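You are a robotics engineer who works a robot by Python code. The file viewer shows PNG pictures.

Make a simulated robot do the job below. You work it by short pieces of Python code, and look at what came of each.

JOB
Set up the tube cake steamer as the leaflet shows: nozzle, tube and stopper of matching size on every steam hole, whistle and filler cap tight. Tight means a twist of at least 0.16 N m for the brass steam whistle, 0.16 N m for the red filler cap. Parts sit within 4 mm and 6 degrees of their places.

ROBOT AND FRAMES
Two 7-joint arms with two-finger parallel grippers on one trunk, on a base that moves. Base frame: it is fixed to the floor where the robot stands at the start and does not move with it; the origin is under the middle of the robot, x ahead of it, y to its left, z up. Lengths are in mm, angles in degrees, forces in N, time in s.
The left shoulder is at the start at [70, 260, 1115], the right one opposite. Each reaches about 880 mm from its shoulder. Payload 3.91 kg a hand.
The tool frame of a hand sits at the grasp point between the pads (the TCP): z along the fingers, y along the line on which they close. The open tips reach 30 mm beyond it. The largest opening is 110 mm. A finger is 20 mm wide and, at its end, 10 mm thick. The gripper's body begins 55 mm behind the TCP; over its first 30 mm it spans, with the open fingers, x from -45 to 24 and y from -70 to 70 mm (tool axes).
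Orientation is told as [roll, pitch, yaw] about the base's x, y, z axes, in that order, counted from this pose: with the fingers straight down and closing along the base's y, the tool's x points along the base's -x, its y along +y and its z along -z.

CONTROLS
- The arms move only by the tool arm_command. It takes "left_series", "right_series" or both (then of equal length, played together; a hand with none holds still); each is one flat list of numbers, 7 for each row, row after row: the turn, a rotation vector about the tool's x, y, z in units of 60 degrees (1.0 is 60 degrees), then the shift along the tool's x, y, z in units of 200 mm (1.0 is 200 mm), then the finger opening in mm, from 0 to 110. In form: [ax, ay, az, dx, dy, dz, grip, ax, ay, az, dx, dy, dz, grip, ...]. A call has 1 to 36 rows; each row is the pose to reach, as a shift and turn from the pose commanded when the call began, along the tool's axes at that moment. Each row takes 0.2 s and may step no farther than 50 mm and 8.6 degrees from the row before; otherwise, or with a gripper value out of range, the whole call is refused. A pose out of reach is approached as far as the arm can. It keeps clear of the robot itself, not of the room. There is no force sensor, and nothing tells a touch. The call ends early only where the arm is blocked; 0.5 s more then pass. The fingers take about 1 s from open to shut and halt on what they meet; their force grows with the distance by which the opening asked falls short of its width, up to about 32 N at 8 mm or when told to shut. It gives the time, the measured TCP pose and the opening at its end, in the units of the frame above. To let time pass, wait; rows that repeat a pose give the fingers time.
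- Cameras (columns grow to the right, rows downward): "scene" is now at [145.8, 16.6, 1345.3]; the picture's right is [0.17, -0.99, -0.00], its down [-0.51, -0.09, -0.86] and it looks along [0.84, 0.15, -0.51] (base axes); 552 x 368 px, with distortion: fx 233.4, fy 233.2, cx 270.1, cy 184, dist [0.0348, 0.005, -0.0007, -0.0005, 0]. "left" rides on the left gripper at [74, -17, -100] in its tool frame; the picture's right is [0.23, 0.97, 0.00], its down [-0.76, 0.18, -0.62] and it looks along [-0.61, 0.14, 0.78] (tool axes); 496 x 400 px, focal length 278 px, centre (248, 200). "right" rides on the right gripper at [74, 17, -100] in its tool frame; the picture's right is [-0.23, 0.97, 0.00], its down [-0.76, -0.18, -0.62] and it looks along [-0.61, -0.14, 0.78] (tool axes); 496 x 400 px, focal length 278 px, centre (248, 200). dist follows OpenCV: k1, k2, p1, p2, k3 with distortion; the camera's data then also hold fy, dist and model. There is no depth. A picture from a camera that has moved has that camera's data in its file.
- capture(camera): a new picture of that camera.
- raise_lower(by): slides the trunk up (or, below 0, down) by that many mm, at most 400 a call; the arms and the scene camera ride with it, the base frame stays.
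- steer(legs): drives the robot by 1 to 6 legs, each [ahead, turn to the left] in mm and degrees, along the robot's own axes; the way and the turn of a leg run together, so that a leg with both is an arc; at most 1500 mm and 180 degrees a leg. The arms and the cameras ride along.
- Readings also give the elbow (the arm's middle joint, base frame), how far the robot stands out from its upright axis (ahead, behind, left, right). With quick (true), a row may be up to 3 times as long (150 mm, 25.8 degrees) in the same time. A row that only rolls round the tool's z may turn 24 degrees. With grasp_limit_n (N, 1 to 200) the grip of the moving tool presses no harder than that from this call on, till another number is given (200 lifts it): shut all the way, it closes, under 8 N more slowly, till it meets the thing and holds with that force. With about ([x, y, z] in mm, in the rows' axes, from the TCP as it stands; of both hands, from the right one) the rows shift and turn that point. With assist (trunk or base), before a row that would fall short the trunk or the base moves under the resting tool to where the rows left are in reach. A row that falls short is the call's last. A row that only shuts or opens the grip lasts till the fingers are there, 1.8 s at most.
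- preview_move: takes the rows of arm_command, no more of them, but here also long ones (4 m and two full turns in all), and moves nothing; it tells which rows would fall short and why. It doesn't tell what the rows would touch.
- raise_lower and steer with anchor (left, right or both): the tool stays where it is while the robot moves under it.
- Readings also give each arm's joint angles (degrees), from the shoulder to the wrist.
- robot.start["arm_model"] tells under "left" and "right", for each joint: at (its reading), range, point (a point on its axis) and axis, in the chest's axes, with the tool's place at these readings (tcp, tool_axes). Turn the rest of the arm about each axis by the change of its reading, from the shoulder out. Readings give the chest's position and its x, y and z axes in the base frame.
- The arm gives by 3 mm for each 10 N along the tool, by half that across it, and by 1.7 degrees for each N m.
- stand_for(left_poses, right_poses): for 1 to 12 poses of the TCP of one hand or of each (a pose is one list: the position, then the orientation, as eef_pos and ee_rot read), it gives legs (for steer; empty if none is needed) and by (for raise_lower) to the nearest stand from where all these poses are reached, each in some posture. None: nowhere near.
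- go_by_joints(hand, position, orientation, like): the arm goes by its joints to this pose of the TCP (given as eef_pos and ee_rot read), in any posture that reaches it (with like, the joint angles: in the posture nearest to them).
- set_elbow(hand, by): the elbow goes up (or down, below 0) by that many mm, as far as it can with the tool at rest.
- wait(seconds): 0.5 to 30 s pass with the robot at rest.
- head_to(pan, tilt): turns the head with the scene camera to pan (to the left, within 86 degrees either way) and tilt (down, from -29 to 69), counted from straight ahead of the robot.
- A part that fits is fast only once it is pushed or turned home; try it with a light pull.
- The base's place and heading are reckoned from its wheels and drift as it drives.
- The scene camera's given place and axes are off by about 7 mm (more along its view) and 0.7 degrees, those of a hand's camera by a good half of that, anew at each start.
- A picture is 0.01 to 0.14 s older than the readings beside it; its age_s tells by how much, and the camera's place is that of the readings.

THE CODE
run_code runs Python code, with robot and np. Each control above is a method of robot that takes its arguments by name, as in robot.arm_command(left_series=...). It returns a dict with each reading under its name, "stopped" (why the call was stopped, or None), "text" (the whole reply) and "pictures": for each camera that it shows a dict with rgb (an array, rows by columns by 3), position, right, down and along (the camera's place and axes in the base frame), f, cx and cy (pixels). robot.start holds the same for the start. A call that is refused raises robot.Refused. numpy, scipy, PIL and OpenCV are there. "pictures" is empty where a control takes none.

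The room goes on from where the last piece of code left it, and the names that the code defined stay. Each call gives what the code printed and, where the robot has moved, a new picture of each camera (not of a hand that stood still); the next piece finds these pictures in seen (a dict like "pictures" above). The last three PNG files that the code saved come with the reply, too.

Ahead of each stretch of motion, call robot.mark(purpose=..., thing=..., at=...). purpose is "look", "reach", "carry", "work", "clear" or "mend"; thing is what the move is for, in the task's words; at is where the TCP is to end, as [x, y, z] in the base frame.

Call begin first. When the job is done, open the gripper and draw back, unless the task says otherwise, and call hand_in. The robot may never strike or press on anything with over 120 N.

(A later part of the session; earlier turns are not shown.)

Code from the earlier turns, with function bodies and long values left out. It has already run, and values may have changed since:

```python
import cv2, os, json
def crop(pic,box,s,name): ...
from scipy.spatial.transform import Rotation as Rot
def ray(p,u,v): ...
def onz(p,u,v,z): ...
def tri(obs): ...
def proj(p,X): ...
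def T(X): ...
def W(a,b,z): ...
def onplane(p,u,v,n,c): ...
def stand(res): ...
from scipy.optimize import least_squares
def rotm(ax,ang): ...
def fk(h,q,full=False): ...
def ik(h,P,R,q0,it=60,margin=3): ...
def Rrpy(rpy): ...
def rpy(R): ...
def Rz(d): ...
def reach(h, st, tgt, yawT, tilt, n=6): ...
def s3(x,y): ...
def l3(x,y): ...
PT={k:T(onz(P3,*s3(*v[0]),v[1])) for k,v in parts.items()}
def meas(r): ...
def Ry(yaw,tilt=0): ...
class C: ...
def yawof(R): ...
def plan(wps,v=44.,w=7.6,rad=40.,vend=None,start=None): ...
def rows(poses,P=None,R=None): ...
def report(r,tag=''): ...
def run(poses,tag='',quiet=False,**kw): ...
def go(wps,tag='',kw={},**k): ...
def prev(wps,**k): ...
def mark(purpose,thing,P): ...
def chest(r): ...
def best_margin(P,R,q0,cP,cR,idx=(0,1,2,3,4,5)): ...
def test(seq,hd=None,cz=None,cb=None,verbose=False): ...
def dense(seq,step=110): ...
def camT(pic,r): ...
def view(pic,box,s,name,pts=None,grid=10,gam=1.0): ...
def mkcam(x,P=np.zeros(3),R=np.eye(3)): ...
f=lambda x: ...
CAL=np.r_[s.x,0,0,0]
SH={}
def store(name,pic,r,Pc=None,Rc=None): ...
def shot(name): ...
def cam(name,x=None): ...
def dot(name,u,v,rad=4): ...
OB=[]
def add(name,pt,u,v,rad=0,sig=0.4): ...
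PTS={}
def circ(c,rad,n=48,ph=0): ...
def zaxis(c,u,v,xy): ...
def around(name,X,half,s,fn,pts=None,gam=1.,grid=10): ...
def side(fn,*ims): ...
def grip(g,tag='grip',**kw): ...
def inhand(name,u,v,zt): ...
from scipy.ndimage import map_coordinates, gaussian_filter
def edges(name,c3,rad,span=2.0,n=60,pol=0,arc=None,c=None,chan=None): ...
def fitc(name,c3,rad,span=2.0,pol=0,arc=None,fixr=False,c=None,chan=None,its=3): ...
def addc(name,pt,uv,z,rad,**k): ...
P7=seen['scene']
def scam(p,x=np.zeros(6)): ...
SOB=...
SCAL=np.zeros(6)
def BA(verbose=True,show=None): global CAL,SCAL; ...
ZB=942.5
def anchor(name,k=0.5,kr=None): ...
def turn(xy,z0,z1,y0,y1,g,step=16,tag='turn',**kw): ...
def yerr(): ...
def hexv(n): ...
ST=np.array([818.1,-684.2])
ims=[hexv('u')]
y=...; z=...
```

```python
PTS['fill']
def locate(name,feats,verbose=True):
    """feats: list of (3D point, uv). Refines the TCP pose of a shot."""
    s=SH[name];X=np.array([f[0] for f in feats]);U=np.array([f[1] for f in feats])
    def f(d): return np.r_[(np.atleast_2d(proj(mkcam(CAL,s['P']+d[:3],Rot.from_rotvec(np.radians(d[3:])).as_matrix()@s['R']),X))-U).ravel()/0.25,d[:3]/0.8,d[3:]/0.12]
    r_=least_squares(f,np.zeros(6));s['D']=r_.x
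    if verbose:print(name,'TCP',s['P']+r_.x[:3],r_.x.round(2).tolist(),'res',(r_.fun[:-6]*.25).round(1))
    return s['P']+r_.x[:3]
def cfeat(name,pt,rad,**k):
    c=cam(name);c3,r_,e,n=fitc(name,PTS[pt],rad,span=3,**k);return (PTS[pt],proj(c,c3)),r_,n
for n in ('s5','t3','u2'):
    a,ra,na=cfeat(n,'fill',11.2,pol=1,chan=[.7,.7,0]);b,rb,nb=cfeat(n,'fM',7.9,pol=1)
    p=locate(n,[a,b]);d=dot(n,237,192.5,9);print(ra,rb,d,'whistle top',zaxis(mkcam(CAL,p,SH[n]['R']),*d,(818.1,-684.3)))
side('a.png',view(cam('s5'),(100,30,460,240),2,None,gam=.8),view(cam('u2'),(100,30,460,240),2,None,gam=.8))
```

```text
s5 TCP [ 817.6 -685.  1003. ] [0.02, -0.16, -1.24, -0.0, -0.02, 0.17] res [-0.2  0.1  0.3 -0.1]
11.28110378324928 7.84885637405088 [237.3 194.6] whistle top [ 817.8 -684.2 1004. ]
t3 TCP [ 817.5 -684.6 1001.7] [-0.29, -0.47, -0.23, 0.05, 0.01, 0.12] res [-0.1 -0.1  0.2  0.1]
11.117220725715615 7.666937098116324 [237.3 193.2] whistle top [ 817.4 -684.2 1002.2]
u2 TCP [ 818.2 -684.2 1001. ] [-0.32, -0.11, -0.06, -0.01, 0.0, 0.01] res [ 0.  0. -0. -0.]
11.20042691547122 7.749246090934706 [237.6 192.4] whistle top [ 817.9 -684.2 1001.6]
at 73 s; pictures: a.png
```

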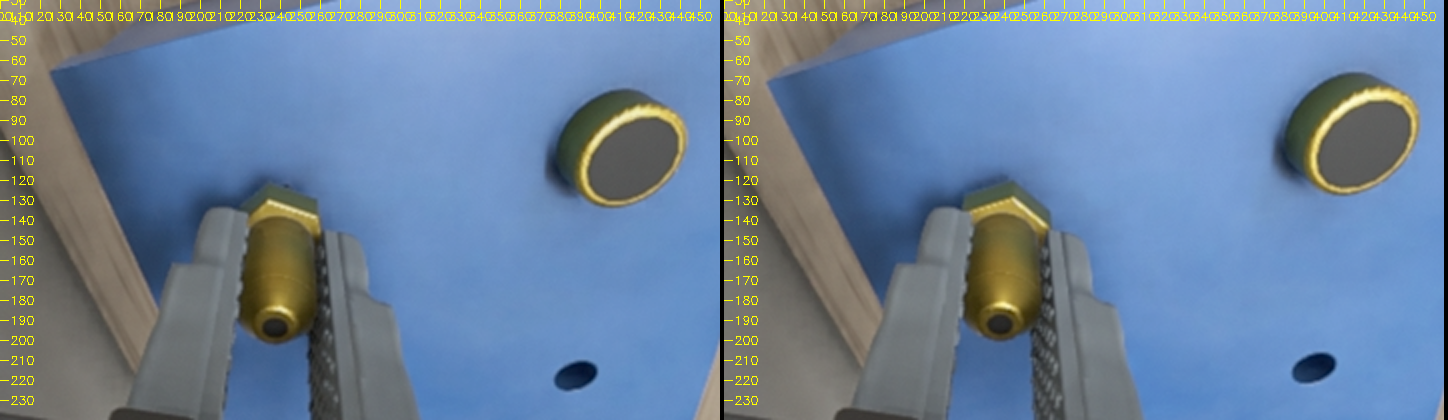

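```python
def hexphase(n):
    im=gaussian_filter(SH[n]['rgb'].astype(float),(0.7,0.7,0));c=mkcam(CAL)
    gy,gx=np.gradient(im,axis=(0,1));best=(-1,)
    for dx in np.arange(-1.5,3.1,0.5):
      for ph in range(0,60,2):
        sc=0
        V=circ([dx,0,0],13.4,6,ph)
        t=np.linspace(0.05,0.95,8)[:,None]
        pts=[];nr=[]
        for z in (34.5,44):
            for i in range(6):
                A,B=V[i]+[0,0,z],V[(i+1)%6]+[0,0,z];X=A+(B-A)*t;m=X[:,0]-dx>7.5
                if m.any():
                    uv=proj(c,X);d=uv[-1]-uv[0];d/=np.linalg.norm(d);pts.append(uv[m]);nr.append(np.tile([-d[1],d[0]],(m.sum(),1)))
        pts=np.vstack(pts);nr=np.vstack(nr)
        g=np.array([map_coordinates(gx[...,k],pts.T[::-1],order=1)*nr[:,0]+map_coordinates(gy[...,k],pts.T[::-1],order=1)*nr[:,1] for k in range(3)])
        sc=np.sqrt(np.linalg.norm(g,axis=0)).mean()
        if sc>best[0]:best=(sc,ph,dx)
    return best[1]
print([hexphase(n) for n in ('s3','s4','s5','s8','t0','t1','t2','t3','u','u0','u1','u2')])
def stroke(tag,z,yfrom):
    run([(np.r_[ST,z],C.R.copy(),36)],'open',quiet=True)
    turn(ST,z,z,yfrom,26,36,step=23,tag='wind')
    grip(0);shot(tag);ims=[hexv(tag)];y=26;p0=hexphase(tag)
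    for i in range(2):
        turn(ST,z,z-0.7,y,y-165,0,step=22);y-=165;z-=0.7;shot(f'{tag}{i}')
        ims.append(hexv(f'{tag}{i}'));p=hexphase(f'{tag}{i}');print('hex',p0,p)
        if yerr()>0.4 or abs((p-p0+30)%60-30)>6: return ims,y,z,True
    return ims,y,z,False
ims,y,z,slip=stroke('v',1000.2,-300);side('a.png',*ims);print(y,z,slip)
```

```text
[38, 36, 38, 48, 44, 48, 48, 48, 58, 56, 56, 0]
wind t 77.5 P [ 817.5 -684.1 1001.3] rpy [ 0.2 -0.1 26.4] err [-0.6  0.1  1.1] [0.22, -0.0, 0.4] w 35.8 q [ 72 101 -99  74 -65  10 162] elb [ 627. -575. 1361.] chest 1350.0 
grip t 78.3 P [ 816.6 -684.5 1000.9] rpy [ 0.1  0.  25.7] err [-1.5 -0.3  0.7] [0.09, 0.04, -0.3] w 17.5 q [ 72 101 -99  74 -65  10 162] elb [ 627. -575. 1361.] chest 1350.0 
v pose-cmd [-1.5 -0.3  0.7] [-0.4  0.   2.4] [0.09, -0.01, -0.27]
turn t 80.5 P [ 816.8 -684.3 1000.6] rpy [   0.2    0.3 -138.6] err [-1.3 -0.1  1.1] [0.05, -0.36, 0.4] w 17.8 q [ 53 101 -89  76 -57  14   2] elb [ 629. -585. 1380.] chest 1355.2 
v0 pose-cmd [-1.3 -0.1  1.1] [ 0.2 -1.1  1.7] [0.03, -0.32, 0.37]
hex 24 52
-139 999.5 True
at 81 s; pictures: scene, left, a.png
```

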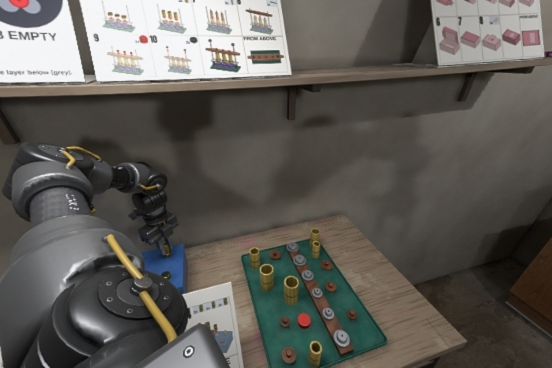

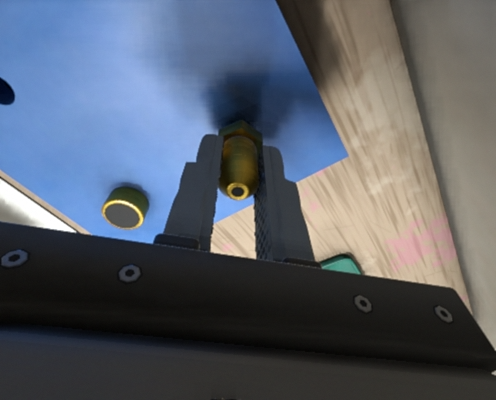

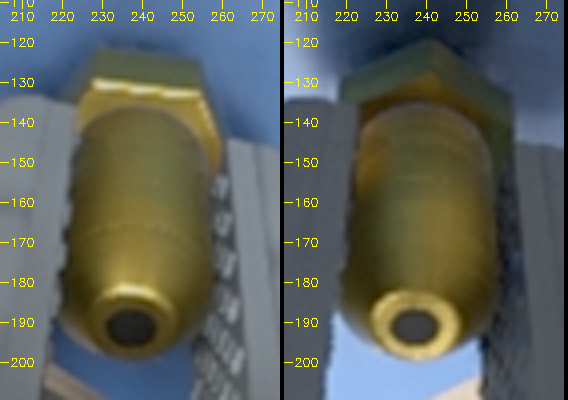

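```python
def relpose(n1,n2,planes):
    """small motion of the hand between two shots, from tracked points; planes: list of (polygon,z)"""
    g1=cv2.cvtColor(SH[n1]['rgb'],cv2.COLOR_RGB2GRAY);g2=cv2.cvtColor(SH[n2]['rgb'],cv2.COLOR_RGB2GRAY)
    def nrm(g):
        g=g.astype(np.float32);h=gaussian_filter(g,0.7)-gaussian_filter(g,6);return np.clip(128+h*4,0,255).astype(np.uint8)
    g1,g2=nrm(g1),nrm(g2);c=cam(n1);X=[];U=[]
    for poly,z in planes:
        if len(poly)==1: p=np.array(poly,np.float32).reshape(-1,1,2)
        else:
            m=np.zeros_like(g1);cv2.fillPoly(m,[np.array(poly,np.int32)],255);p=cv2.goodFeaturesToTrack(g1,40,0.1,10,mask=m,blockSize=9)
        q,ok,_=cv2.calcOpticalFlowPyrLK(g1,g2,p,None,winSize=(25,25),maxLevel=1)
        for a,b,o in zip(p[:,0],q[:,0],ok[:,0]):
            if o:X.append(onz(c,*a,z));U.append(b)
    X=np.array(X);U=np.array(U);s=SH[n1]
    f=lambda d:np.r_[(proj(mkcam(CAL,s['P']+d[:3],Rot.from_rotvec(np.radians(d[3:])).as_matrix()@s['R']),X)-U).ravel()/0.15,d[:3]/2,d[3:5]/0.4]
    r_=least_squares(f,np.zeros(6),loss='soft_l1');cov=np.sqrt(np.diag(np.linalg.inv(r_.jac.T@r_.jac)))
    print(len(X),'move',r_.x.round(2).tolist(),'+-',cov.round(2).tolist(),'rms',np.median(np.abs(r_.fun[:-5]))*.15);return r_.x
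mark('clear','brass steam whistle',(*ST,1060))
grip(36,'open');shot('v1')
relpose('v0','v1',[([(320,10),(375,10),(440,250),(380,250),(365,150)],856),([(105,208)],958),([(138,222)],958),([(122,200)],958),([(349,156)],943),([(8,97)],943)]);
```

```text
open t 81.1 P [ 816.1 -683.9  998.3] rpy [   0.1    0.2 -139.3] err [-2.   0.3 -1.2] [0.06, -0.22, -0.3] w 35.9 q [ 53 101 -89  76 -56  14   2] elb [ 630. -588. 1381.] chest 1355.1 
v1 pose-cmd [-2.   0.3 -1.2] [-1.7  0.9 -0.2] [0.05, -0.25, -0.22]
33 move [-1.02, 0.23, -1.54, 0.0, -0.03, -1.27] +- [0.21, 0.1, 0.08, 0.04, 0.08, 0.03] rms 0.1282478226223489
at 81 s; pictures: scene, left
```

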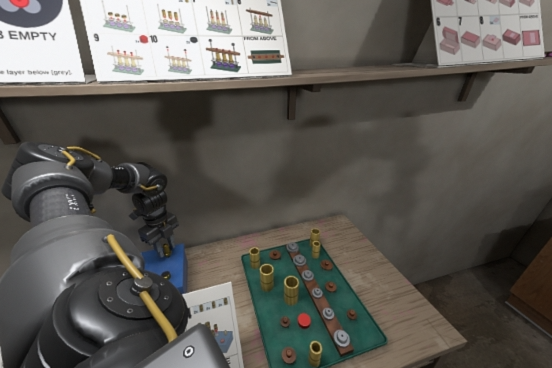

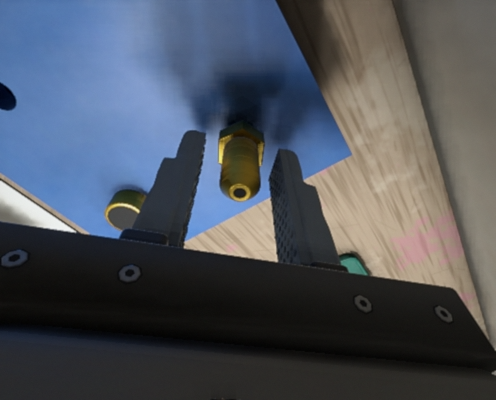

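```python
sc=scam(P7,SCAL);SH['P7']['rgb']=P7['rgb']
# tubes seen by the hand camera
for pt,obs,z,rad in [('tS1',[('w1',(436.7,172.7)),('L4',(360.3,119.6)),('L5',(352.3,109.3))],920,9),('tM1',[('w1',(460.3,210)),('L4',(373,147.3)),('L5',(363.6,135))],932,12)]:
    for n,uv in obs: addc(n,pt,uv,z,rad,pol=1,span=2.5,chan=[.7,.7,0])
BA(show=['tS1','tM1','stM2','nM1'])
sc=scam(P7,SCAL)
view(sc,(240,222,370,368),7,'a.png')
```

```text
w1 tS1 [  709.8 -1223.    920. ] r 10.52 e 0.1 58 [436.4 173.5]
L4 tS1 [  711.7 -1224.4   920. ] r 10.07 e 0.38 15 [360.5 120. ]
L5 tS1 [  712.2 -1223.    920. ] r 10.34 e 0.24 9 [352.1 109.8]
w1 tM1 [  761.3 -1246.9   932. ] r 14.31 e 0.14 49 [460.3 210.8]
L4 tM1 [  764.3 -1248.7   932. ] r 12 e 99 0 [373.  147.3]
L5 tM1 [  767. -1248.   932.] r 15.13 e 99 0 [364.6 136.4]
  scene stS1 [0.5 0.1]
  scene [ 825.5 -682.5  999.1] [-0.4 -0.7]
CAL [-0.71, 4.42, 2.24, -0.35, -0.12, 0.14] +- [0.49, 0.39, 0.84, 0.1, 0.1, 0.17] SCAL [ 8.4  3.2 -1.1  0.5 -0.  -0.2] fing [-0.1  1.2] chi 71 118
nM1 [  764.7 -1146.2   890.9] [2.3 1.  3.2]
stM2 [  759.4 -1069.4   886.3] [12.7  3.6 20.6]
tS1 [  712.6 -1224.    918.5] [2.3 1.  2.7]
at 81 s; pictures: a.png
```

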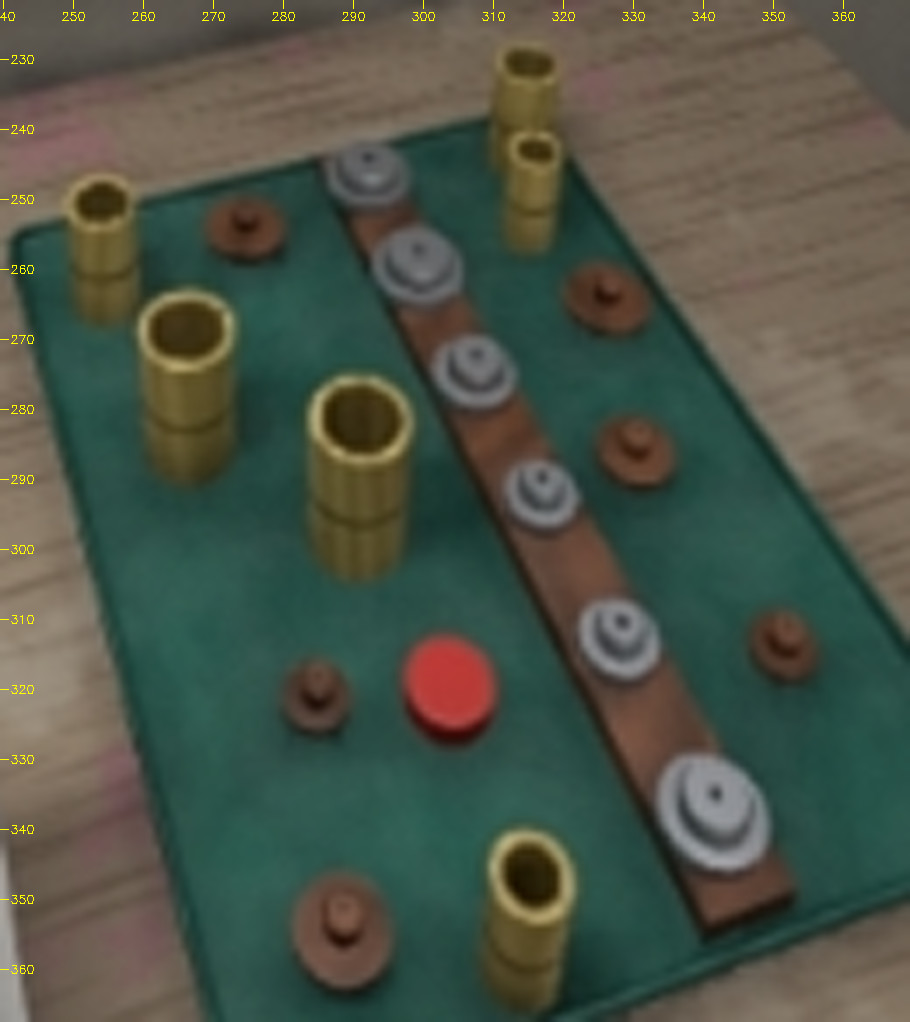

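```python
ZM=857
for k,top,bot,rad in [('tS1',(315.8,243.1),(315.3,257.9),14),('tM2',(253.8,250.3),(255,268),17.5),('tL1',(266.2,268.8),(266.6,291.2),21),('tL2',(291,281.7),(291,304.8),21),('tS2',(315.3,347),(314.3,366.4),14),('cap',(303.7,318.8),(304,327.8),17)]:
    B=onz(sc,*bot,ZM);d=B-sc['position'];d[2]=0;d/=np.linalg.norm(d);ctr=B+d*rad;X=zaxis(sc,*top,ctr);print(k,ctr,X);PT[k]=X
print(tri([(sc,314.8,230.5),(cam('w1'),460.3,210.8)]),tri([(sc,315.8,243.1),(cam('w1'),436.4,173.5)]))
for k,uv,z in [('stS2',(284.7,317.6),881),('stL2',(288.6,351.5),883),('stM2',(274.5,251.8),881),('nL2',(341.7,335),890)]: PT[k]=onz(sc,*uv,z);print(k,PT[k])
for k in ('nL1','nM1','nM2','nS1','nS2','stL1','stM1','stS1'):PT[k]=PTS[k].copy()
print('leaflet top right',onz(sc,231,282.3,1125),onplane(sc,231,282.3,np.array([0,1.,0]),-855),'edge',onplane(sc,243.5,367,np.array([0,1.,0]),-855))
```

```text
tS1 [  706.8 -1224.6   857. ] [  709.6 -1220.5   922.4]
tM2 [ 746.4 -980.4  857. ] [ 746.5 -979.8  932.3]
tL1 [ 641.9 -993.   857. ] [ 641.8 -993.5  944.1]
tL2 [  567.6 -1055.5   857. ] [  569.4 -1051.9   942.5]
tS2 [  387.2 -1044.3   857. ] [  390.4 -1040.4   920. ]
cap [  485.1 -1062.8   857. ] [  487.1 -1059.7   872.5]
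(array([  773.9, -1251.3,   923. ]), [0.8, 0.8]) (array([  716. , -1224.9,   914.4]), [0.4, 0.4])
stS2 [  505.  -1004.9   881. ]
stL2 [ 418.9 -980.1  883. ]
stM2 [  759.  -1066.8   881. ]
nL2 [  404.2 -1133.2   890. ]
leaflet top right [ 489.6 -861.3 1125. ] [ 410.5 -855.  1226.5] edge [ 375.7 -855.  1003.2]
at 81 s; pictures: none, as the robot has not moved
```

```python
C.P=C.P+[-0.8,0,0.2]
wp=[((818,-684,1052),Ry(-139),36),((720,-900,1045),Ry(-135),50),((560,-1020,1020),Ry(-130),58),((487,-1060,975),Ry(-130),58)]
def safe(wp,**k):
    ps=plan(wp,**k);out=''
    if len(ps)<=36: t=robot.preview_move(left_series=rows(ps))['text']
    else: t=robot.preview_move(left_series=rows(ps[::-2][::-1]))['text']
    if 'every row' not in t: print(len(ps),t);return False
    return True
if safe(wp,rad=45):
    mark('reach','red filler cap',(487,-1060,891))
    go(wp,'tocap',rad=45);shot('c1');anchor('c1',0.5)
    view(cam('c1'),(100,0,420,240),3.2,'a.png',grid=20)
```

```text
tocap t 85.0 P [  486.8 -1059.7   973.4] rpy [   0.2    0.2 -130.2] err [-0.2  0.3 -1.6] [0.02, -0.28, -0.2] w 57.7 q [  86   51 -108  113  -71  -11   91] elb [ 627. -895. 1323.] chest 1348.7 
c1 pose-cmd [-0.2  0.3 -1.6] [-0.5 -0.  -0.5] [0.04, -0.3, -0.22]
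at 85 s; pictures: scene, left, a.png
```

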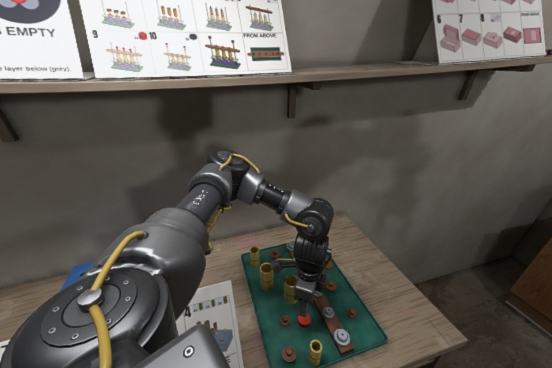

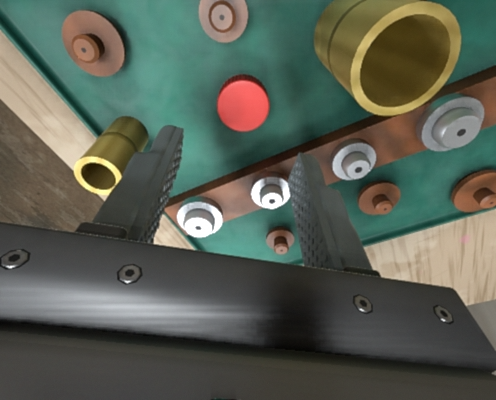

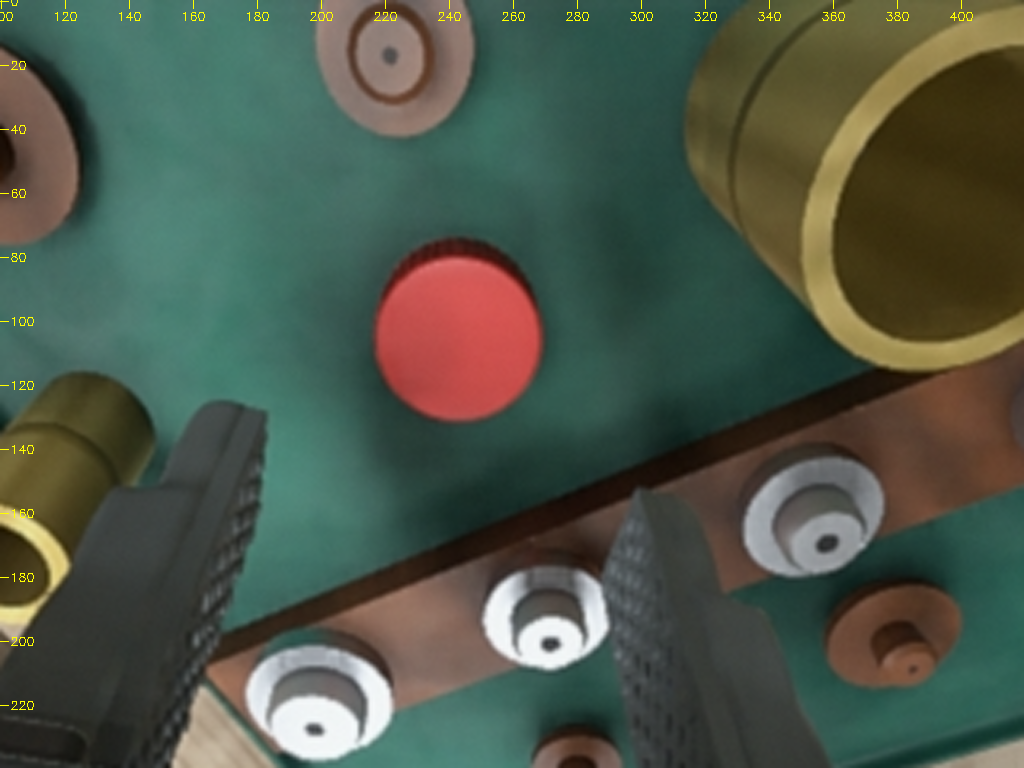

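```python
for pt,u,v,rad in [('nS2',271.3,200.7,5),('nS1',358,169,5),('nL2',198,227.5,5),('nM2',461.5,131.5,5),('stM1',385,208.5,3),('stS2',221.5,16.8,5),('stL2',82.5,48,4)]: print(pt,add('c1',pt,u,v,rad))
addc('c1','cap',(243,105.5),873,18,pol=-1,span=3,chan=[1,-.5,0])
addc('c1','tL2',(402,58),940,17,pol=1,span=4,chan=[.7,.7,0])
addc('c1','tS2',(97.5,176),918,10.5,pol=1,span=2,chan=[.7,.7,0])
addc('w1','tM1',(460.3,210.8),925,14,pol=1,span=2.5,chan=[.7,.7,0]) if False else None
SOB+=[(P7,'nL2',dot('P7',341.7,335,2),.25),(P7,'stS2',np.array([284.7,317.6]),.5),(P7,'stL2',np.array([288.6,351.5]),.5),(P7,'cap',np.array([303.7,318.9]),.3),(P7,'tL2',np.array([291,281.7]),.3),(P7,'tS2',np.array([315.3,347]),.3),(P7,'tS1',np.array([315.8,243.1]),.3),(P7,'tM1',np.array([314.8,230.5]),.3),(P7,'stM2',np.array([274.5,251.8]),.5)]
BA();print(SH['c1']['D'])
def cam(name,x=None):
    s=SH[name];d=s.get('D',np.zeros(6)) if x is None else np.zeros(6)
    c=mkcam(CAL,s['P']+d[:3],Rot.from_rotvec(np.radians(d[3:])).as_matrix()@s['R']);c['rgb']=s['rgb'];return c
p=PTS['cap'];print(fitc('c1',p,18,pol=-1,chan=[1,-.5,0]))
around('c1',p,40,12,'a.png',[circ(p,18.5),circ([p[0],p[1],857],18.5)],.8);
```

```text
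nS2 [271.6 200.8]
nS1 [358.1 169.5]
nL2 [197.8 227.5]
nM2 [460.9 132.1]
stM1 [384.9 208.8]
stS2 [221.4  17. ]
stL2 [83.3 49.6]
c1 cap [  488.7 -1060.2   873. ] r 18.7 e 0.04 60 [242.7 106.9]
c1 tL2 [  571.9 -1054.5   940. ] r 18.7 e 0.04 60 [403.3  64.7]
c1 tS2 [  390.4 -1042.5   918. ] r 10.68 e 0.06 60 [ 98.1 176.2]
  scene stS1 [0.5 0.1]
  scene [ 825.5 -682.5  999.1] [-0.5 -0.7]
CAL [-0.53, 4.25, 2.08, -0.34, -0.17, 0.03] +- [0.44, 0.36, 0.75, 0.09, 0.09, 0.14] SCAL [ 7.3 -0.3 -1.5  0.6 -0.1 -0.1] fing [-0.1  1.2] chi 77 137
bL [ 824.  -511.9  944.1] [1.  2.5 2.2]
bS [ 821.4 -591.5  943.2] [0.7 1.1 1.6]
cap [  488.2 -1061.1   869.4] [0.5 0.7 1.7]
cornerBR [ 866.4 -736.5  943.6] [0.6 0.5 1.1]
fM [ 726.7 -587.9  943. ] [0.5 1.1 1.4]
fill [ 723.4 -680.6  958.6] [0.6 0.4 0.9]
nL1 [  692.5 -1143.3   890.2] [0.9 0.6 1.1]
nL2 [  404.2 -1133.7   890.4] [0.6 0.8 1.2]
nM1 [  763.9 -1145.7   891.7] [2.  0.8 2.9]
nM2 [  620.3 -1140.8   890.4] [0.5 0.4 0.9]
nS1 [  548.3 -1138.4   890.5] [0.4 0.4 0.9]
nS2 [  476.2 -1136.    890.6] [0.4 0.4 1. ]
stL1 [  645.6 -1235.1   884.1] [1.6 0.9 3. ]
stL2 [ 419.8 -981.2  880.4] [0.8 0.7 1.6]
stM1 [  561.3 -1199.2   881.4] [0.5 0.4 0.9]
stM2 [  764.2 -1067.5   877.6] [2.8 1.  4.3]
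stS1 [  455.8 -1207.1   881.9] [0.4 0.5 1.4]
stS2 [  503.9 -1005.2   882.7] [0.6 0.6 2.5]
stud [ 818.9 -683.7  961.2] [1.4 1.  4. ]
tL2 [  573.  -1055.    937.5] [1.4 1.6 3.5]
tM1 [  772.1 -1250.1   924.9] [5.  2.1 4.1]
tS1 [  713.1 -1223.7   917.9] [1.9 0.9 2.3]
tS2 [  390.8 -1042.2   918.5] [0.7 0.7 1.1]
wh2 [  516.5 -1187.9   900.5] [0.6 0.4 1.1]
whistle [  501.6 -1226.6   901.6] [0.6 0.6 1.7]
[ 0.1  0.3 -0.  -0.  -0.   0. ]
(array([  488.2, -1061.1,   869.4]), np.float64(19.064254907346154), 0.0449537710547574, 60)
at 85 s; pictures: a.png
```

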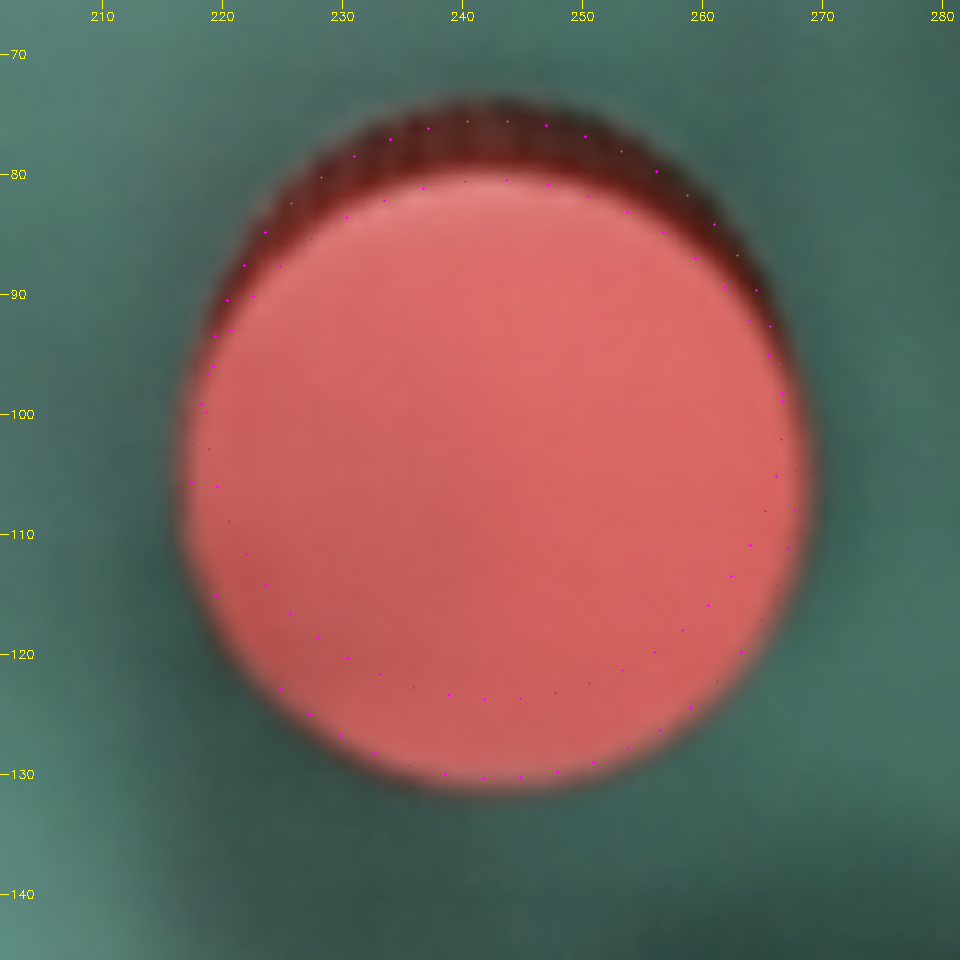

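```python
anchor('c1',1,0.5)
p=PTS['cap']
go([((p[0],p[1],930),Ry(-130),58),((p[0],p[1],889),Ry(-130),52)],'down',vend=6);shot('c2')
c3,r_,e,n=fitc('c2',p,19,pol=-1,span=4,chan=[1,-.5,0]);print(c3,r_,e,n)
if n>25 and np.linalg.norm(c3-p)<3:
    grip(0);shot('c3');print(fitc('c3',p,19,pol=-1,span=3,chan=[1,-.5,0]))
    around('c3',p,70,6,'a.png',[circ(p,19),circ([p[0],p[1],856],19)],.8)
```

```text
down t 86.6 P [  487.6 -1060.9   889.6] rpy [  -0.1    0.  -130.2] err [-0.5  0.2  0.6] [0.06, 0.08, -0.2] w 52.8 q [  75   48 -110  102  -61  -16   82] elb [ 616. -903. 1272.] chest 1352.5 
c2 pose-cmd [-0.5  0.2  0.6] [0.1 0.3 0.5] [0.09, 0.06, -0.13]
[  487.9 -1061.6   869.4] 19.053606752905676 0.05506481184856682 60
grip t 87.9 P [  487.9 -1061.4   890. ] rpy [  -0.2    0.  -130. ] err [-0.3 -0.3  1. ] [0.13, 0.15, 0.0] w 36.9 q [  75   48 -110  102  -61  -16   83] elb [ 616. -903. 1272.] chest 1352.5 
c3 pose-cmd [-0.3 -0.3  1. ] [ 0.4 -0.5  1.5] [0.14, 0.11, 0.01]
(array([  487.4, -1062.5,   869.4]), np.float64(19.217286361047098), 0.09100000231221372, 56)
at 88 s; pictures: scene, left, a.png
```

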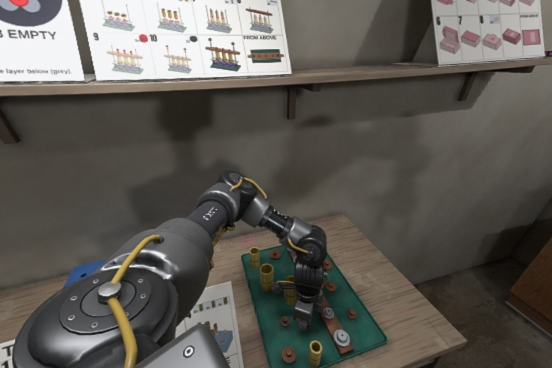

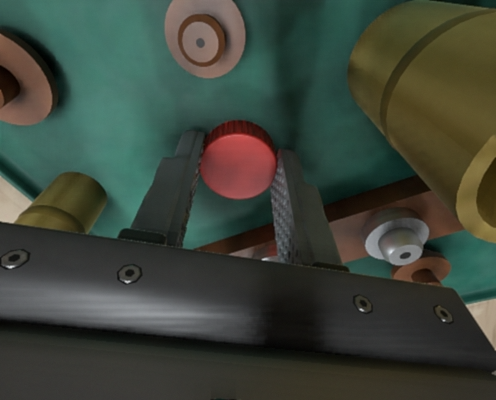

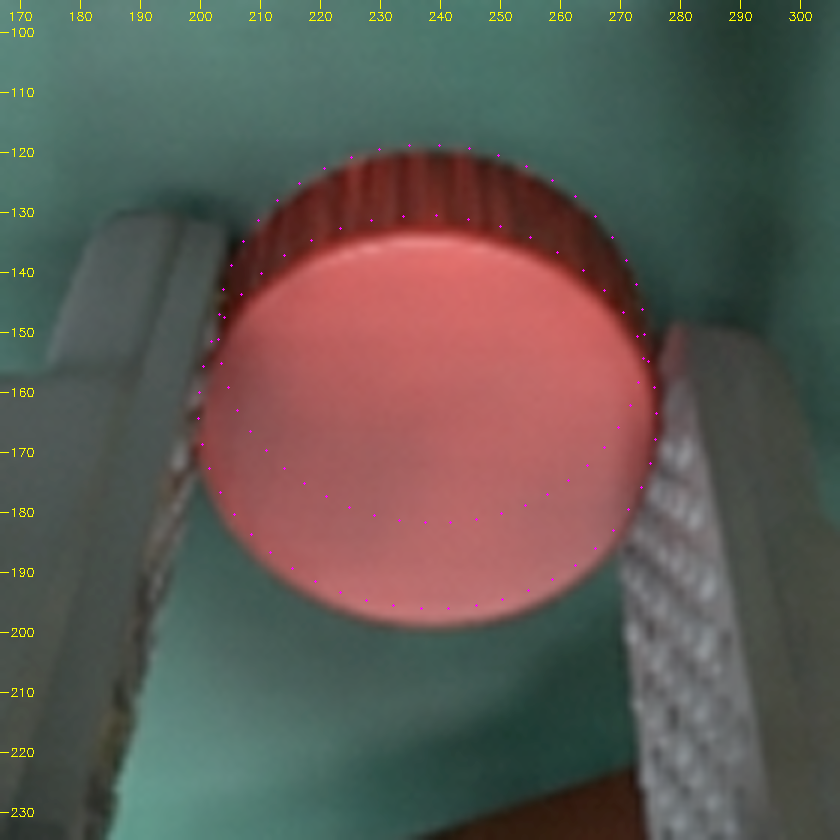

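```python
def handfit(name,c3,rad,**k):
    c=mkcam(CAL);c3=np.array(c3,float);return fitc(name,c3,rad,c=c,**k)
print(handfit('c3',(0,0,19.5),19,pol=-1,span=3,chan=[1,-.5,0]))
F=PTS['fill']
wp=[((488,-1061,1015),Ry(-128),0),((690,-900,1040),Ry(-60),0),((F[0],F[1],1050),Ry(12),0)]
if safe(wp,rad=60):
    mark('carry','red filler cap',(F[0],F[1],988))
    go(wp,'carry',rad=60);shot('c4')
    print(handfit('c4',(0,0,19.5),19,pol=-1,span=3,chan=[1,-.5,0]))
    view(cam('c4'),(150,40,496,270),3,'a.png',proj(cam('c4'),np.vstack([circ(F,11.2),circ(PTS['fM'],7.9),circ(PTS['bS'],5.9)])),grid=20)
```

```text
(array([-0.5, -0. , 19.5]), np.float64(18.99377868220268), 0.09113977851424515, 55)
carry t 93.2 P [ 723.3 -679.4 1050.2] rpy [ 0.   0.3 11.9] err [-0.   1.2  0.2] [-0.06, 0.29, -0.1] w 36.9 q [ 70 115 -90 104 -71   4 163] elb [ 581. -508. 1393.] chest 1348.8 
c4 pose-cmd [-0.   1.2  0.2] [ 1.3  1.9 -1.4] [-0.11, 0.35, -0.11]
(array([-0.5, -0.1, 19.5]), np.float64(19.208768982552975), 0.09671771990671729, 45)
at 93 s; pictures: scene, left, a.png
```

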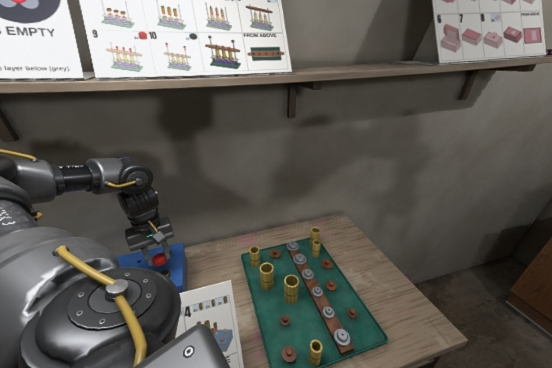

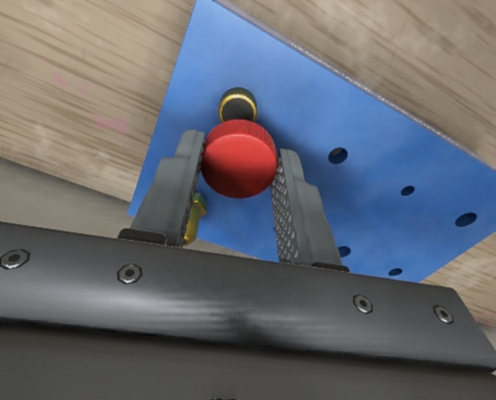

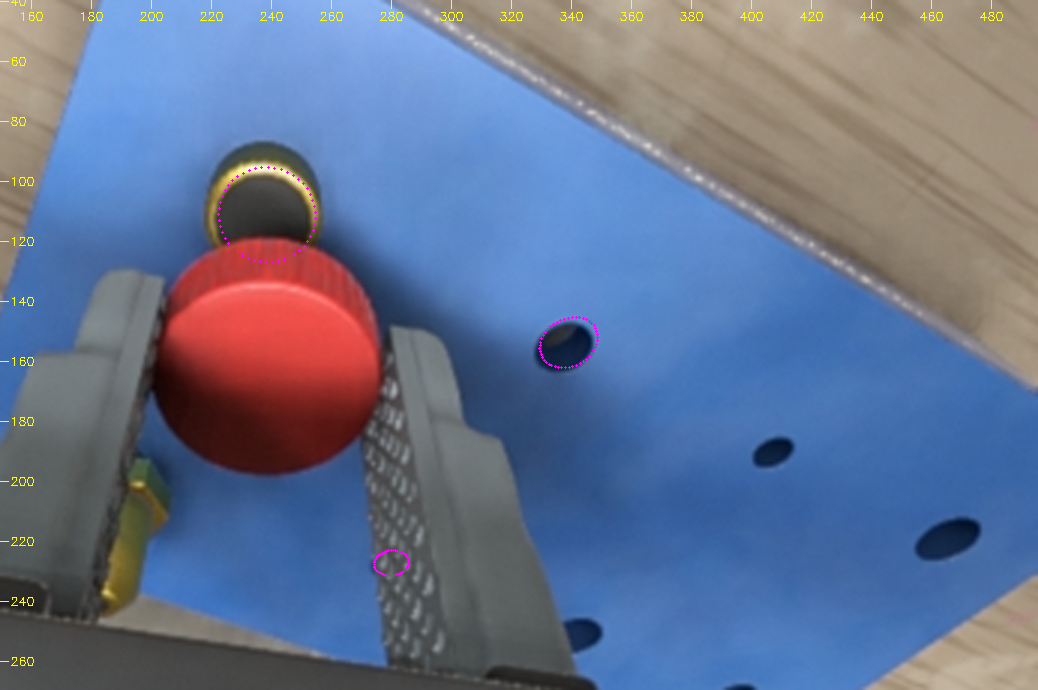

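```python
addc('c4','fill',(237.7,113),958.6,11.2,pol=1,span=2,chan=[.7,.7,0],arc=(85,300))
for pt,uv,rad in [('fM',(338,155),7.9),('fS',(407,190.3),5.9),('fL',(465.5,219),9.9),('bM',(395.5,271.5),7.9)]: addc('c4',pt,uv,943,rad,pol=1,span=2.5)
BA(show=['bS','bL','fM','fS','bM','fill']);print(SH['c4']['D'],SH['c4']['P']+SH['c4']['D'][:3])
print(onz(cam('c4'),*[o for o in OB if o[1]=='fL'][0][2],943))
```

```text
c4 fill [ 724.8 -680.9  958.6] r 11.08 e 0.04 60 [237.3 113.4]
c4 fM [ 728.5 -588.3  943. ] r 7.83 e 0.07 60 [337.5 155.5]
c4 fS [ 731.6 -507.8  943. ] r 5.69 e 0.14 59 [407.2 190.4]
c4 fL [ 734.6 -427.3  943. ] r 9.72 e 0.09 53 [465.4 219.5]
c4 bM [ 829.1 -431.   943. ] r 7.63 e 0.08 35 [394.8 271.9]
  scene stS1 [0.5 0.1]
  scene [ 825.5 -682.5  999.1] [-0.5 -0.6]
CAL [-0.73, 4.24, 2.42, -0.36, -0.16, 0.01] +- [0.42, 0.35, 0.72, 0.09, 0.09, 0.14] SCAL [ 7.3 -0.9 -1.6  0.7 -0.1 -0.1] fing [-0.1  1.1] chi 81 143
bL [ 823.9 -513.1  944.8] [1.  2.3 2.1]
bM [ 826.3 -434.1  945.3] [1.1 2.4 1.7]
bS [ 821.5 -591.8  943.5] [0.7 1.1 1.5]
fM [ 727.2 -588.9  944.1] [0.4 0.7 1. ]
fS [ 730.2 -509.5  944.4] [0.6 1.3 1.3]
fill [ 723.9 -680.8  959.2] [0.4 0.3 0.8]
[-0.6  0.1 -0.1  0.   0.   0. ] [ 723.4 -678.9 1049.3]
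[ 733.8 -427.6  943. ]
at 93 s; pictures: none, as the robot has not moved
```

```python
anchor('c4',1,0.7)
FT=np.array([723.4,-680.9])
go([((*FT,1000),Ry(12),0),((*FT,987.5),Ry(12),0)],'set',vend=1.8,rad=4);shot('c5')
print(handfit('c5',(0,0,19.5),19,pol=-1,span=3,chan=[1,-.5,0]))
def holes(name,keys,**k):
    fs=[]
    for pt in keys:
        rad={'S':5.75,'M':7.75,'L':9.75}[pt[1]]
        f_,r_,n=cfeat(name,pt,rad,pol=1,**k)
        if n>=30 and abs(r_-rad)<0.5: fs.append(f_)
    return fs
PTS['fL']=onz(cam('c4'),*[o for o in OB if o[1]=='fL'][0][2],944.4)
locate('c5',holes('c5',['fM','fS','fL']))
```

```text
set t 95.2 P [ 722.4 -681.1  986.9] rpy [-0.1 -0.1 12.4] err [-1.  -0.2 -0.6] [-0.08, -0.12, 0.4] w 36.9 q [  71  111 -103  101  -58    1  163] elb [ 593. -526. 1375.] chest 1349.0 
c5 pose-cmd [-1.  -0.2 -0.6] [ 0.7 -0.1  0.9] [-0.05, -0.08, 0.38]
(array([-0.5,  0. , 19.5]), np.float64(19.06032075464426), 0.08283964947266398, 47)
c5 TCP [ 723.5 -680.9  987.8] [0.22, 0.08, 0.16, 0.01, -0.0, -0.02] res [ 0. -0. -0.  0.]
at 95 s; pictures: scene, left
```

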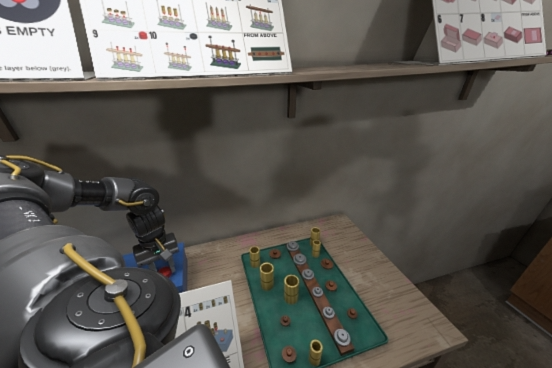

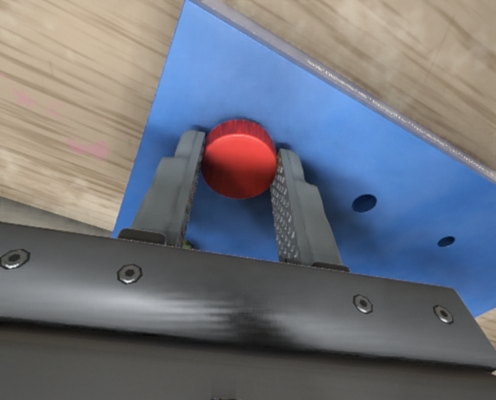

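```python
def ribs(n,ctr=(-0.5,0),zs=(24,26,28,30)):
    c=mkcam(CAL);g=SH[n]['rgb'][...,0].astype(float);t=np.radians(np.arange(-50,30,0.5));pr=0
    for z in zs:
        uv=proj(c,np.c_[ctr[0]+19*np.cos(t),ctr[1]+19*np.sin(t),0*t+z]);pr=pr+map_coordinates(g,uv.T[::-1],order=3)
    pr=pr/gaussian_filter(pr,10)-1
    return t,pr
def ribph(n,N=None):
    t,pr=ribs(n);Ns=np.arange(24,90) if N is None else [N]
    F=[(pr*np.hanning(len(t))*np.exp(-1j*k*t)).sum() for k in Ns];i=int(np.argmax(np.abs(F)))
    return Ns[i],round(abs(F[i]),2),round(np.degrees(np.angle(F[i])))
print([ribph(n) for n in ('c3','c4','c5')])
def capv(n): return view(cam(n),(195,112,285,172),4,None,gam=.7)
mark('work','red filler cap',(*FT,982))
run([(np.r_[FT,983.5],C.R.copy(),0)],'press',grasp_limit_n=15);shot('c6')
ims=[capv('c6')];print(ribph('c6'))
y=12;z=983.5
turn(FT,z,z-0.8,y,y-160,0,step=22);y-=160;z-=0.8;shot('c7');ims.append(capv('c7'));print(ribph('c7'),handfit('c7',(0,0,19.5),19,pol=-1,span=3,chan=[1,-.5,0]))
side('a.png',*ims)
```

```text
[(np.int64(39), np.float64(2.73), 149), (np.int64(31), np.float64(0.4), 63), (np.int64(63), np.float64(0.57), -10)]
press t 96.0 P [ 722.3 -681.   986.8] rpy [-0.  -0.4 12.4] err [-1.1 -0.1  3.3] [0.08, -0.39, 0.4] w 37.2 q [  71  111 -103  101  -58    1  163] elb [ 592. -525. 1376.] chest 1348.3 
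c6 pose-cmd [-1.1 -0.1  3.3] [0.  0.9 5.1] [-0.0, -0.29, 0.42]
(np.int64(62), np.float64(0.58), 1)
turn t 98.2 P [ 722.9 -680.4  986.2] rpy [   0.1    0.1 -147.4] err [-0.5  0.5  3.5] [-0.03, -0.14, 0.6] w 37.2 q [ 54 109 -96 101 -48   4   7] elb [ 605. -546. 1407.] chest 1354.0 
c7 pose-cmd [-0.5  0.5  3.5] [-0.3 -0.2  3.3] [0.01, -0.13, 0.63]
(np.int64(37), np.float64(1.15), 67) (array([-0.9, -0.1, 19.5]), np.float64(18.858843233086812), 0.131594860507386, 48)
at 98 s; pictures: scene, left, a.png
```

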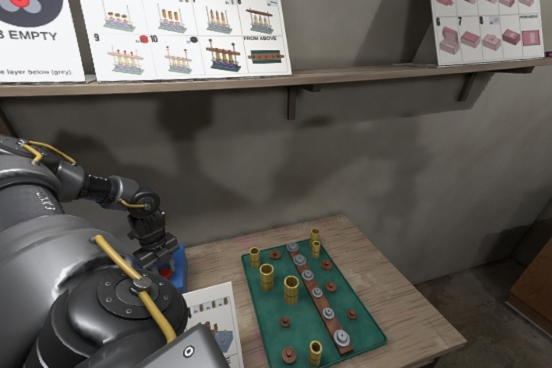

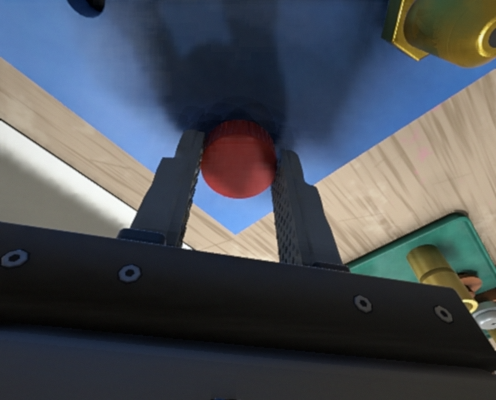

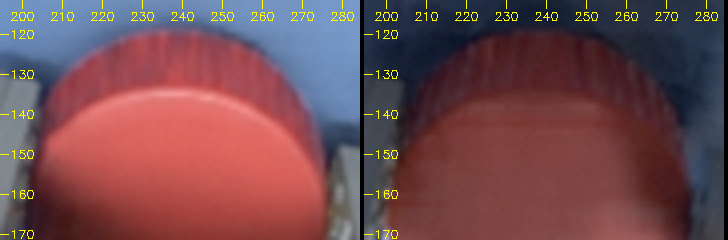

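```python
turn(FT,z,983,y,y-165,0,step=22);y-=165;z=983;shot('c8');ims.append(capv('c8'));print(ribph('c8'),handfit('c8',(0,0,19.5),19,pol=-1,span=3,chan=[1,-.5,0]))
locate('c8',holes('c8',['fM','fS','bS','bL']))
side('a.png',*ims)
```

```text
turn t 100.5 P [ 722.9 -681.1  984. ] rpy [ 0.2  0.  47.5] err [-0.5 -0.2  1. ] [0.14, 0.15, 0.5] w 37.2 q [  32  109  -85  102  -37    7 -154] elb [ 615. -577. 1433.] chest 1350.5 
c8 pose-cmd [-0.5 -0.2  1. ] [ 1.1 -0.2  2.2] [0.12, 0.11, 0.45]
(np.int64(39), np.float64(2.08), -14) (array([-0.4,  0.1, 19.5]), np.float64(19.057618960609254), 0.08260509889802847, 51)
Traceback (most recent call last):
  File "code60", line 3, in <module>
    locate('c8',holes('c8',['fM','fS','bS','bL']))
    ~~~~~~^^^^^^^^^^^^^^^^^^^^^^^^^^^^^^^^^^^^^^^^
  File "code48", line 7, in locate
    r_=least_squares(f,np.zeros(6));s['D']=r_.x
  File "code48", line 6, in f
    def f(d): return np.r_[(np.atleast_2d(proj(mkcam(CAL,s['P']+d[:3],Rot.from_rotvec(np.radians(d[3:])).as_matrix()@s['R']),X))-U).ravel()/0.25,d[:3]/0.8,d[3:]/0.12]
                                          ~~~~^^^^^^^^^^^^^^^^^^^^^^^^^^^^^^^^^^^^^^^^^^^^^^^^^^^^^^^^^^^^^^^^^^^^^^^^^^^^^^^^^
  File "code2", line 20, in proj
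    X=np.atleast_2d(np.array(X,float))-np.array(p['position'])
      ~~~~~~~~~~~~~~~~~~~~~~~~~~~~~~~~^~~~~~~~~~~~~~~~~~~~~~~~
ValueError: operands could not be broadcast together with shapes (1,0) (3,)
at 101 s; pictures: scene, left
```

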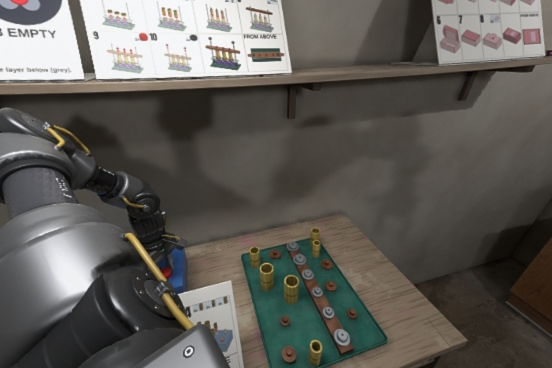

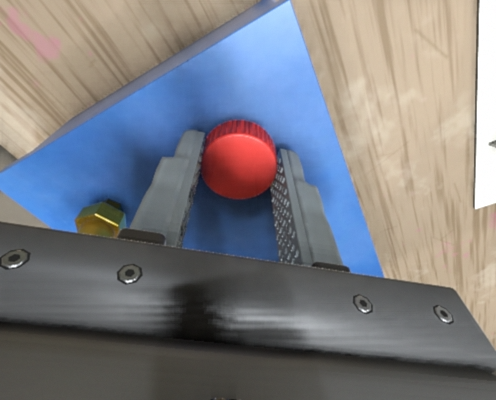

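```python
print(proj(cam('c8'),PTS['cornerBR']))
run([(np.r_[FT,984.3],C.R.copy(),0),(np.r_[FT,984.3],C.R.copy(),52)],'open');shot('c9')
relpose('c8','c9',[([(320,10),(465,10),(465,250),(400,250)],856),([(15,15),(190,15),(15,130)],856),([(291,13)],943),([(13,185)],943)]);
side('a.png',*[capv(n) for n in ('c3','c6','c8','c9')])
```

```text
[-12.8 181.4]
open t 102.1 P [ 723.5 -680.9  983.7] rpy [ 0.1 -0.  47. ] err [ 0.1 -0.  -0.6] [0.07, 0.07, -0.0] w 52.2 q [  31  109  -85  102  -36    7 -155] elb [ 618. -574. 1433.] chest 1351.2 
c9 pose-cmd [ 0.1 -0.  -0.6] [ 0.2 -0.5  0.9] [0.08, 0.07, 0.0]
72 move [0.55, 0.03, -0.4, 0.05, -0.01, -0.54] +- [0.09, 0.07, 0.04, 0.03, 0.03, 0.01] rms 0.09602034652348836
at 102 s; pictures: scene, left, a.png
```

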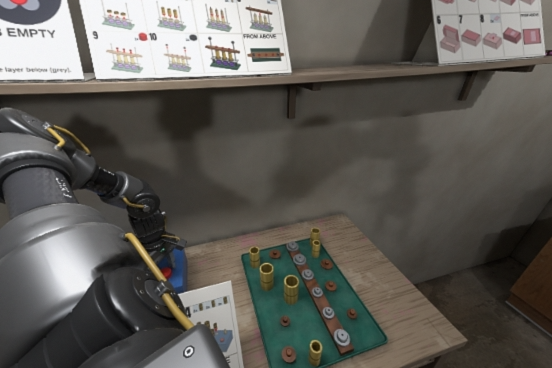

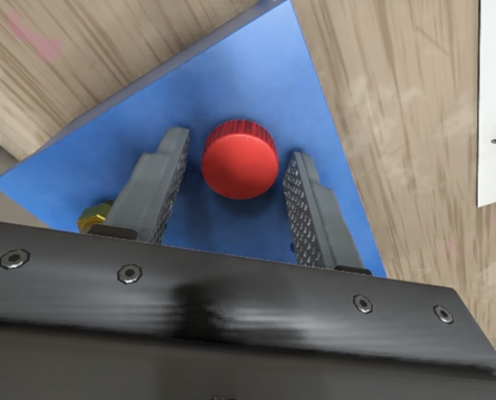

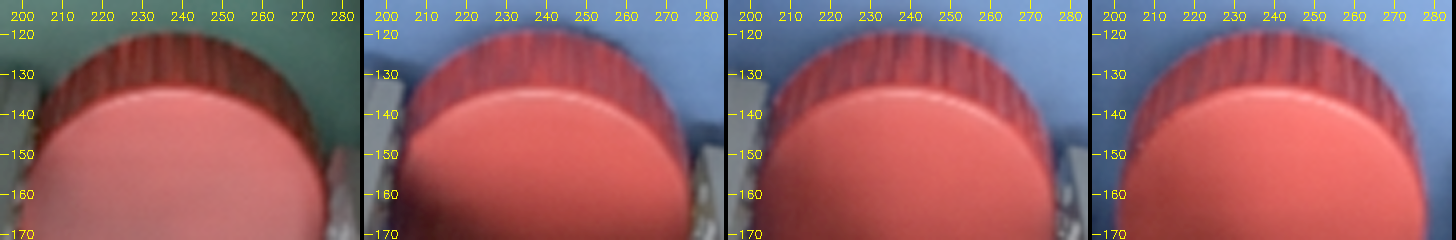

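```python
FT=np.array([723.6,-680.9]);z=984.3
turn(FT,z,z,-313,10,52,step=23,tag='wind')
grip(0);shot('d0')
turn(FT,z,z,10,5,0,step=23);shot('d1')
def ribshift(a,b):
    t,p=ribs(a);_,q=ribs(b);sh=np.arange(-14,15);cc=[np.corrcoef(p[20:-20],np.roll(q,-s)[20:-20])[0,1] for s in sh];i=int(np.argmax(cc));return sh[i]*0.5,round(cc[i],2),round(cc[14],2)
print(ribshift('c8','c9'),ribshift('d0','d1'))
side('a.png',capv('d0'),capv('d1'))
```

```text
wind t 105.7 P [ 722.  -682.3  986.7] rpy [ 0.4 -0.1 10.3] err [-1.6 -1.4  2.4] [0.41, -0.03, 0.3] w 52.2 q [  72  110 -105  100  -59    0  161] elb [ 596. -530. 1376.] chest 1351.8 
grip t 107.1 P [ 722.3 -682.2  986.4] rpy [ 0.2 -0.1 10.4] err [-1.3 -1.3  2.1] [0.21, -0.06, 0.4] w 37.5 q [  72  110 -105  100  -58    1  161] elb [ 596. -530. 1376.] chest 1351.8 
d0 pose-cmd [-1.3 -1.3  2.1] [-0.2 -0.4  0.9] [0.16, -0.01, 0.39]
turn t 107.9 P [ 722.3 -682.1  986.3] rpy [0.  0.1 5.2] err [-1.3 -1.2  2. ] [-0.01, 0.1, 0.2] w 37.2 q [  72  110 -104  100  -58    1  156] elb [ 600. -529. 1378.] chest 1351.8 
d1 pose-cmd [-1.3 -1.2  2. ] [0.4 0.1 2.1] [0.04, 0.13, 0.28]
(np.float64(1.5), np.float64(0.89), np.float64(0.45)) (np.float64(0.0), np.float64(0.88), np.float64(0.88))
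at 108 s; pictures: scene, left, a.png
```

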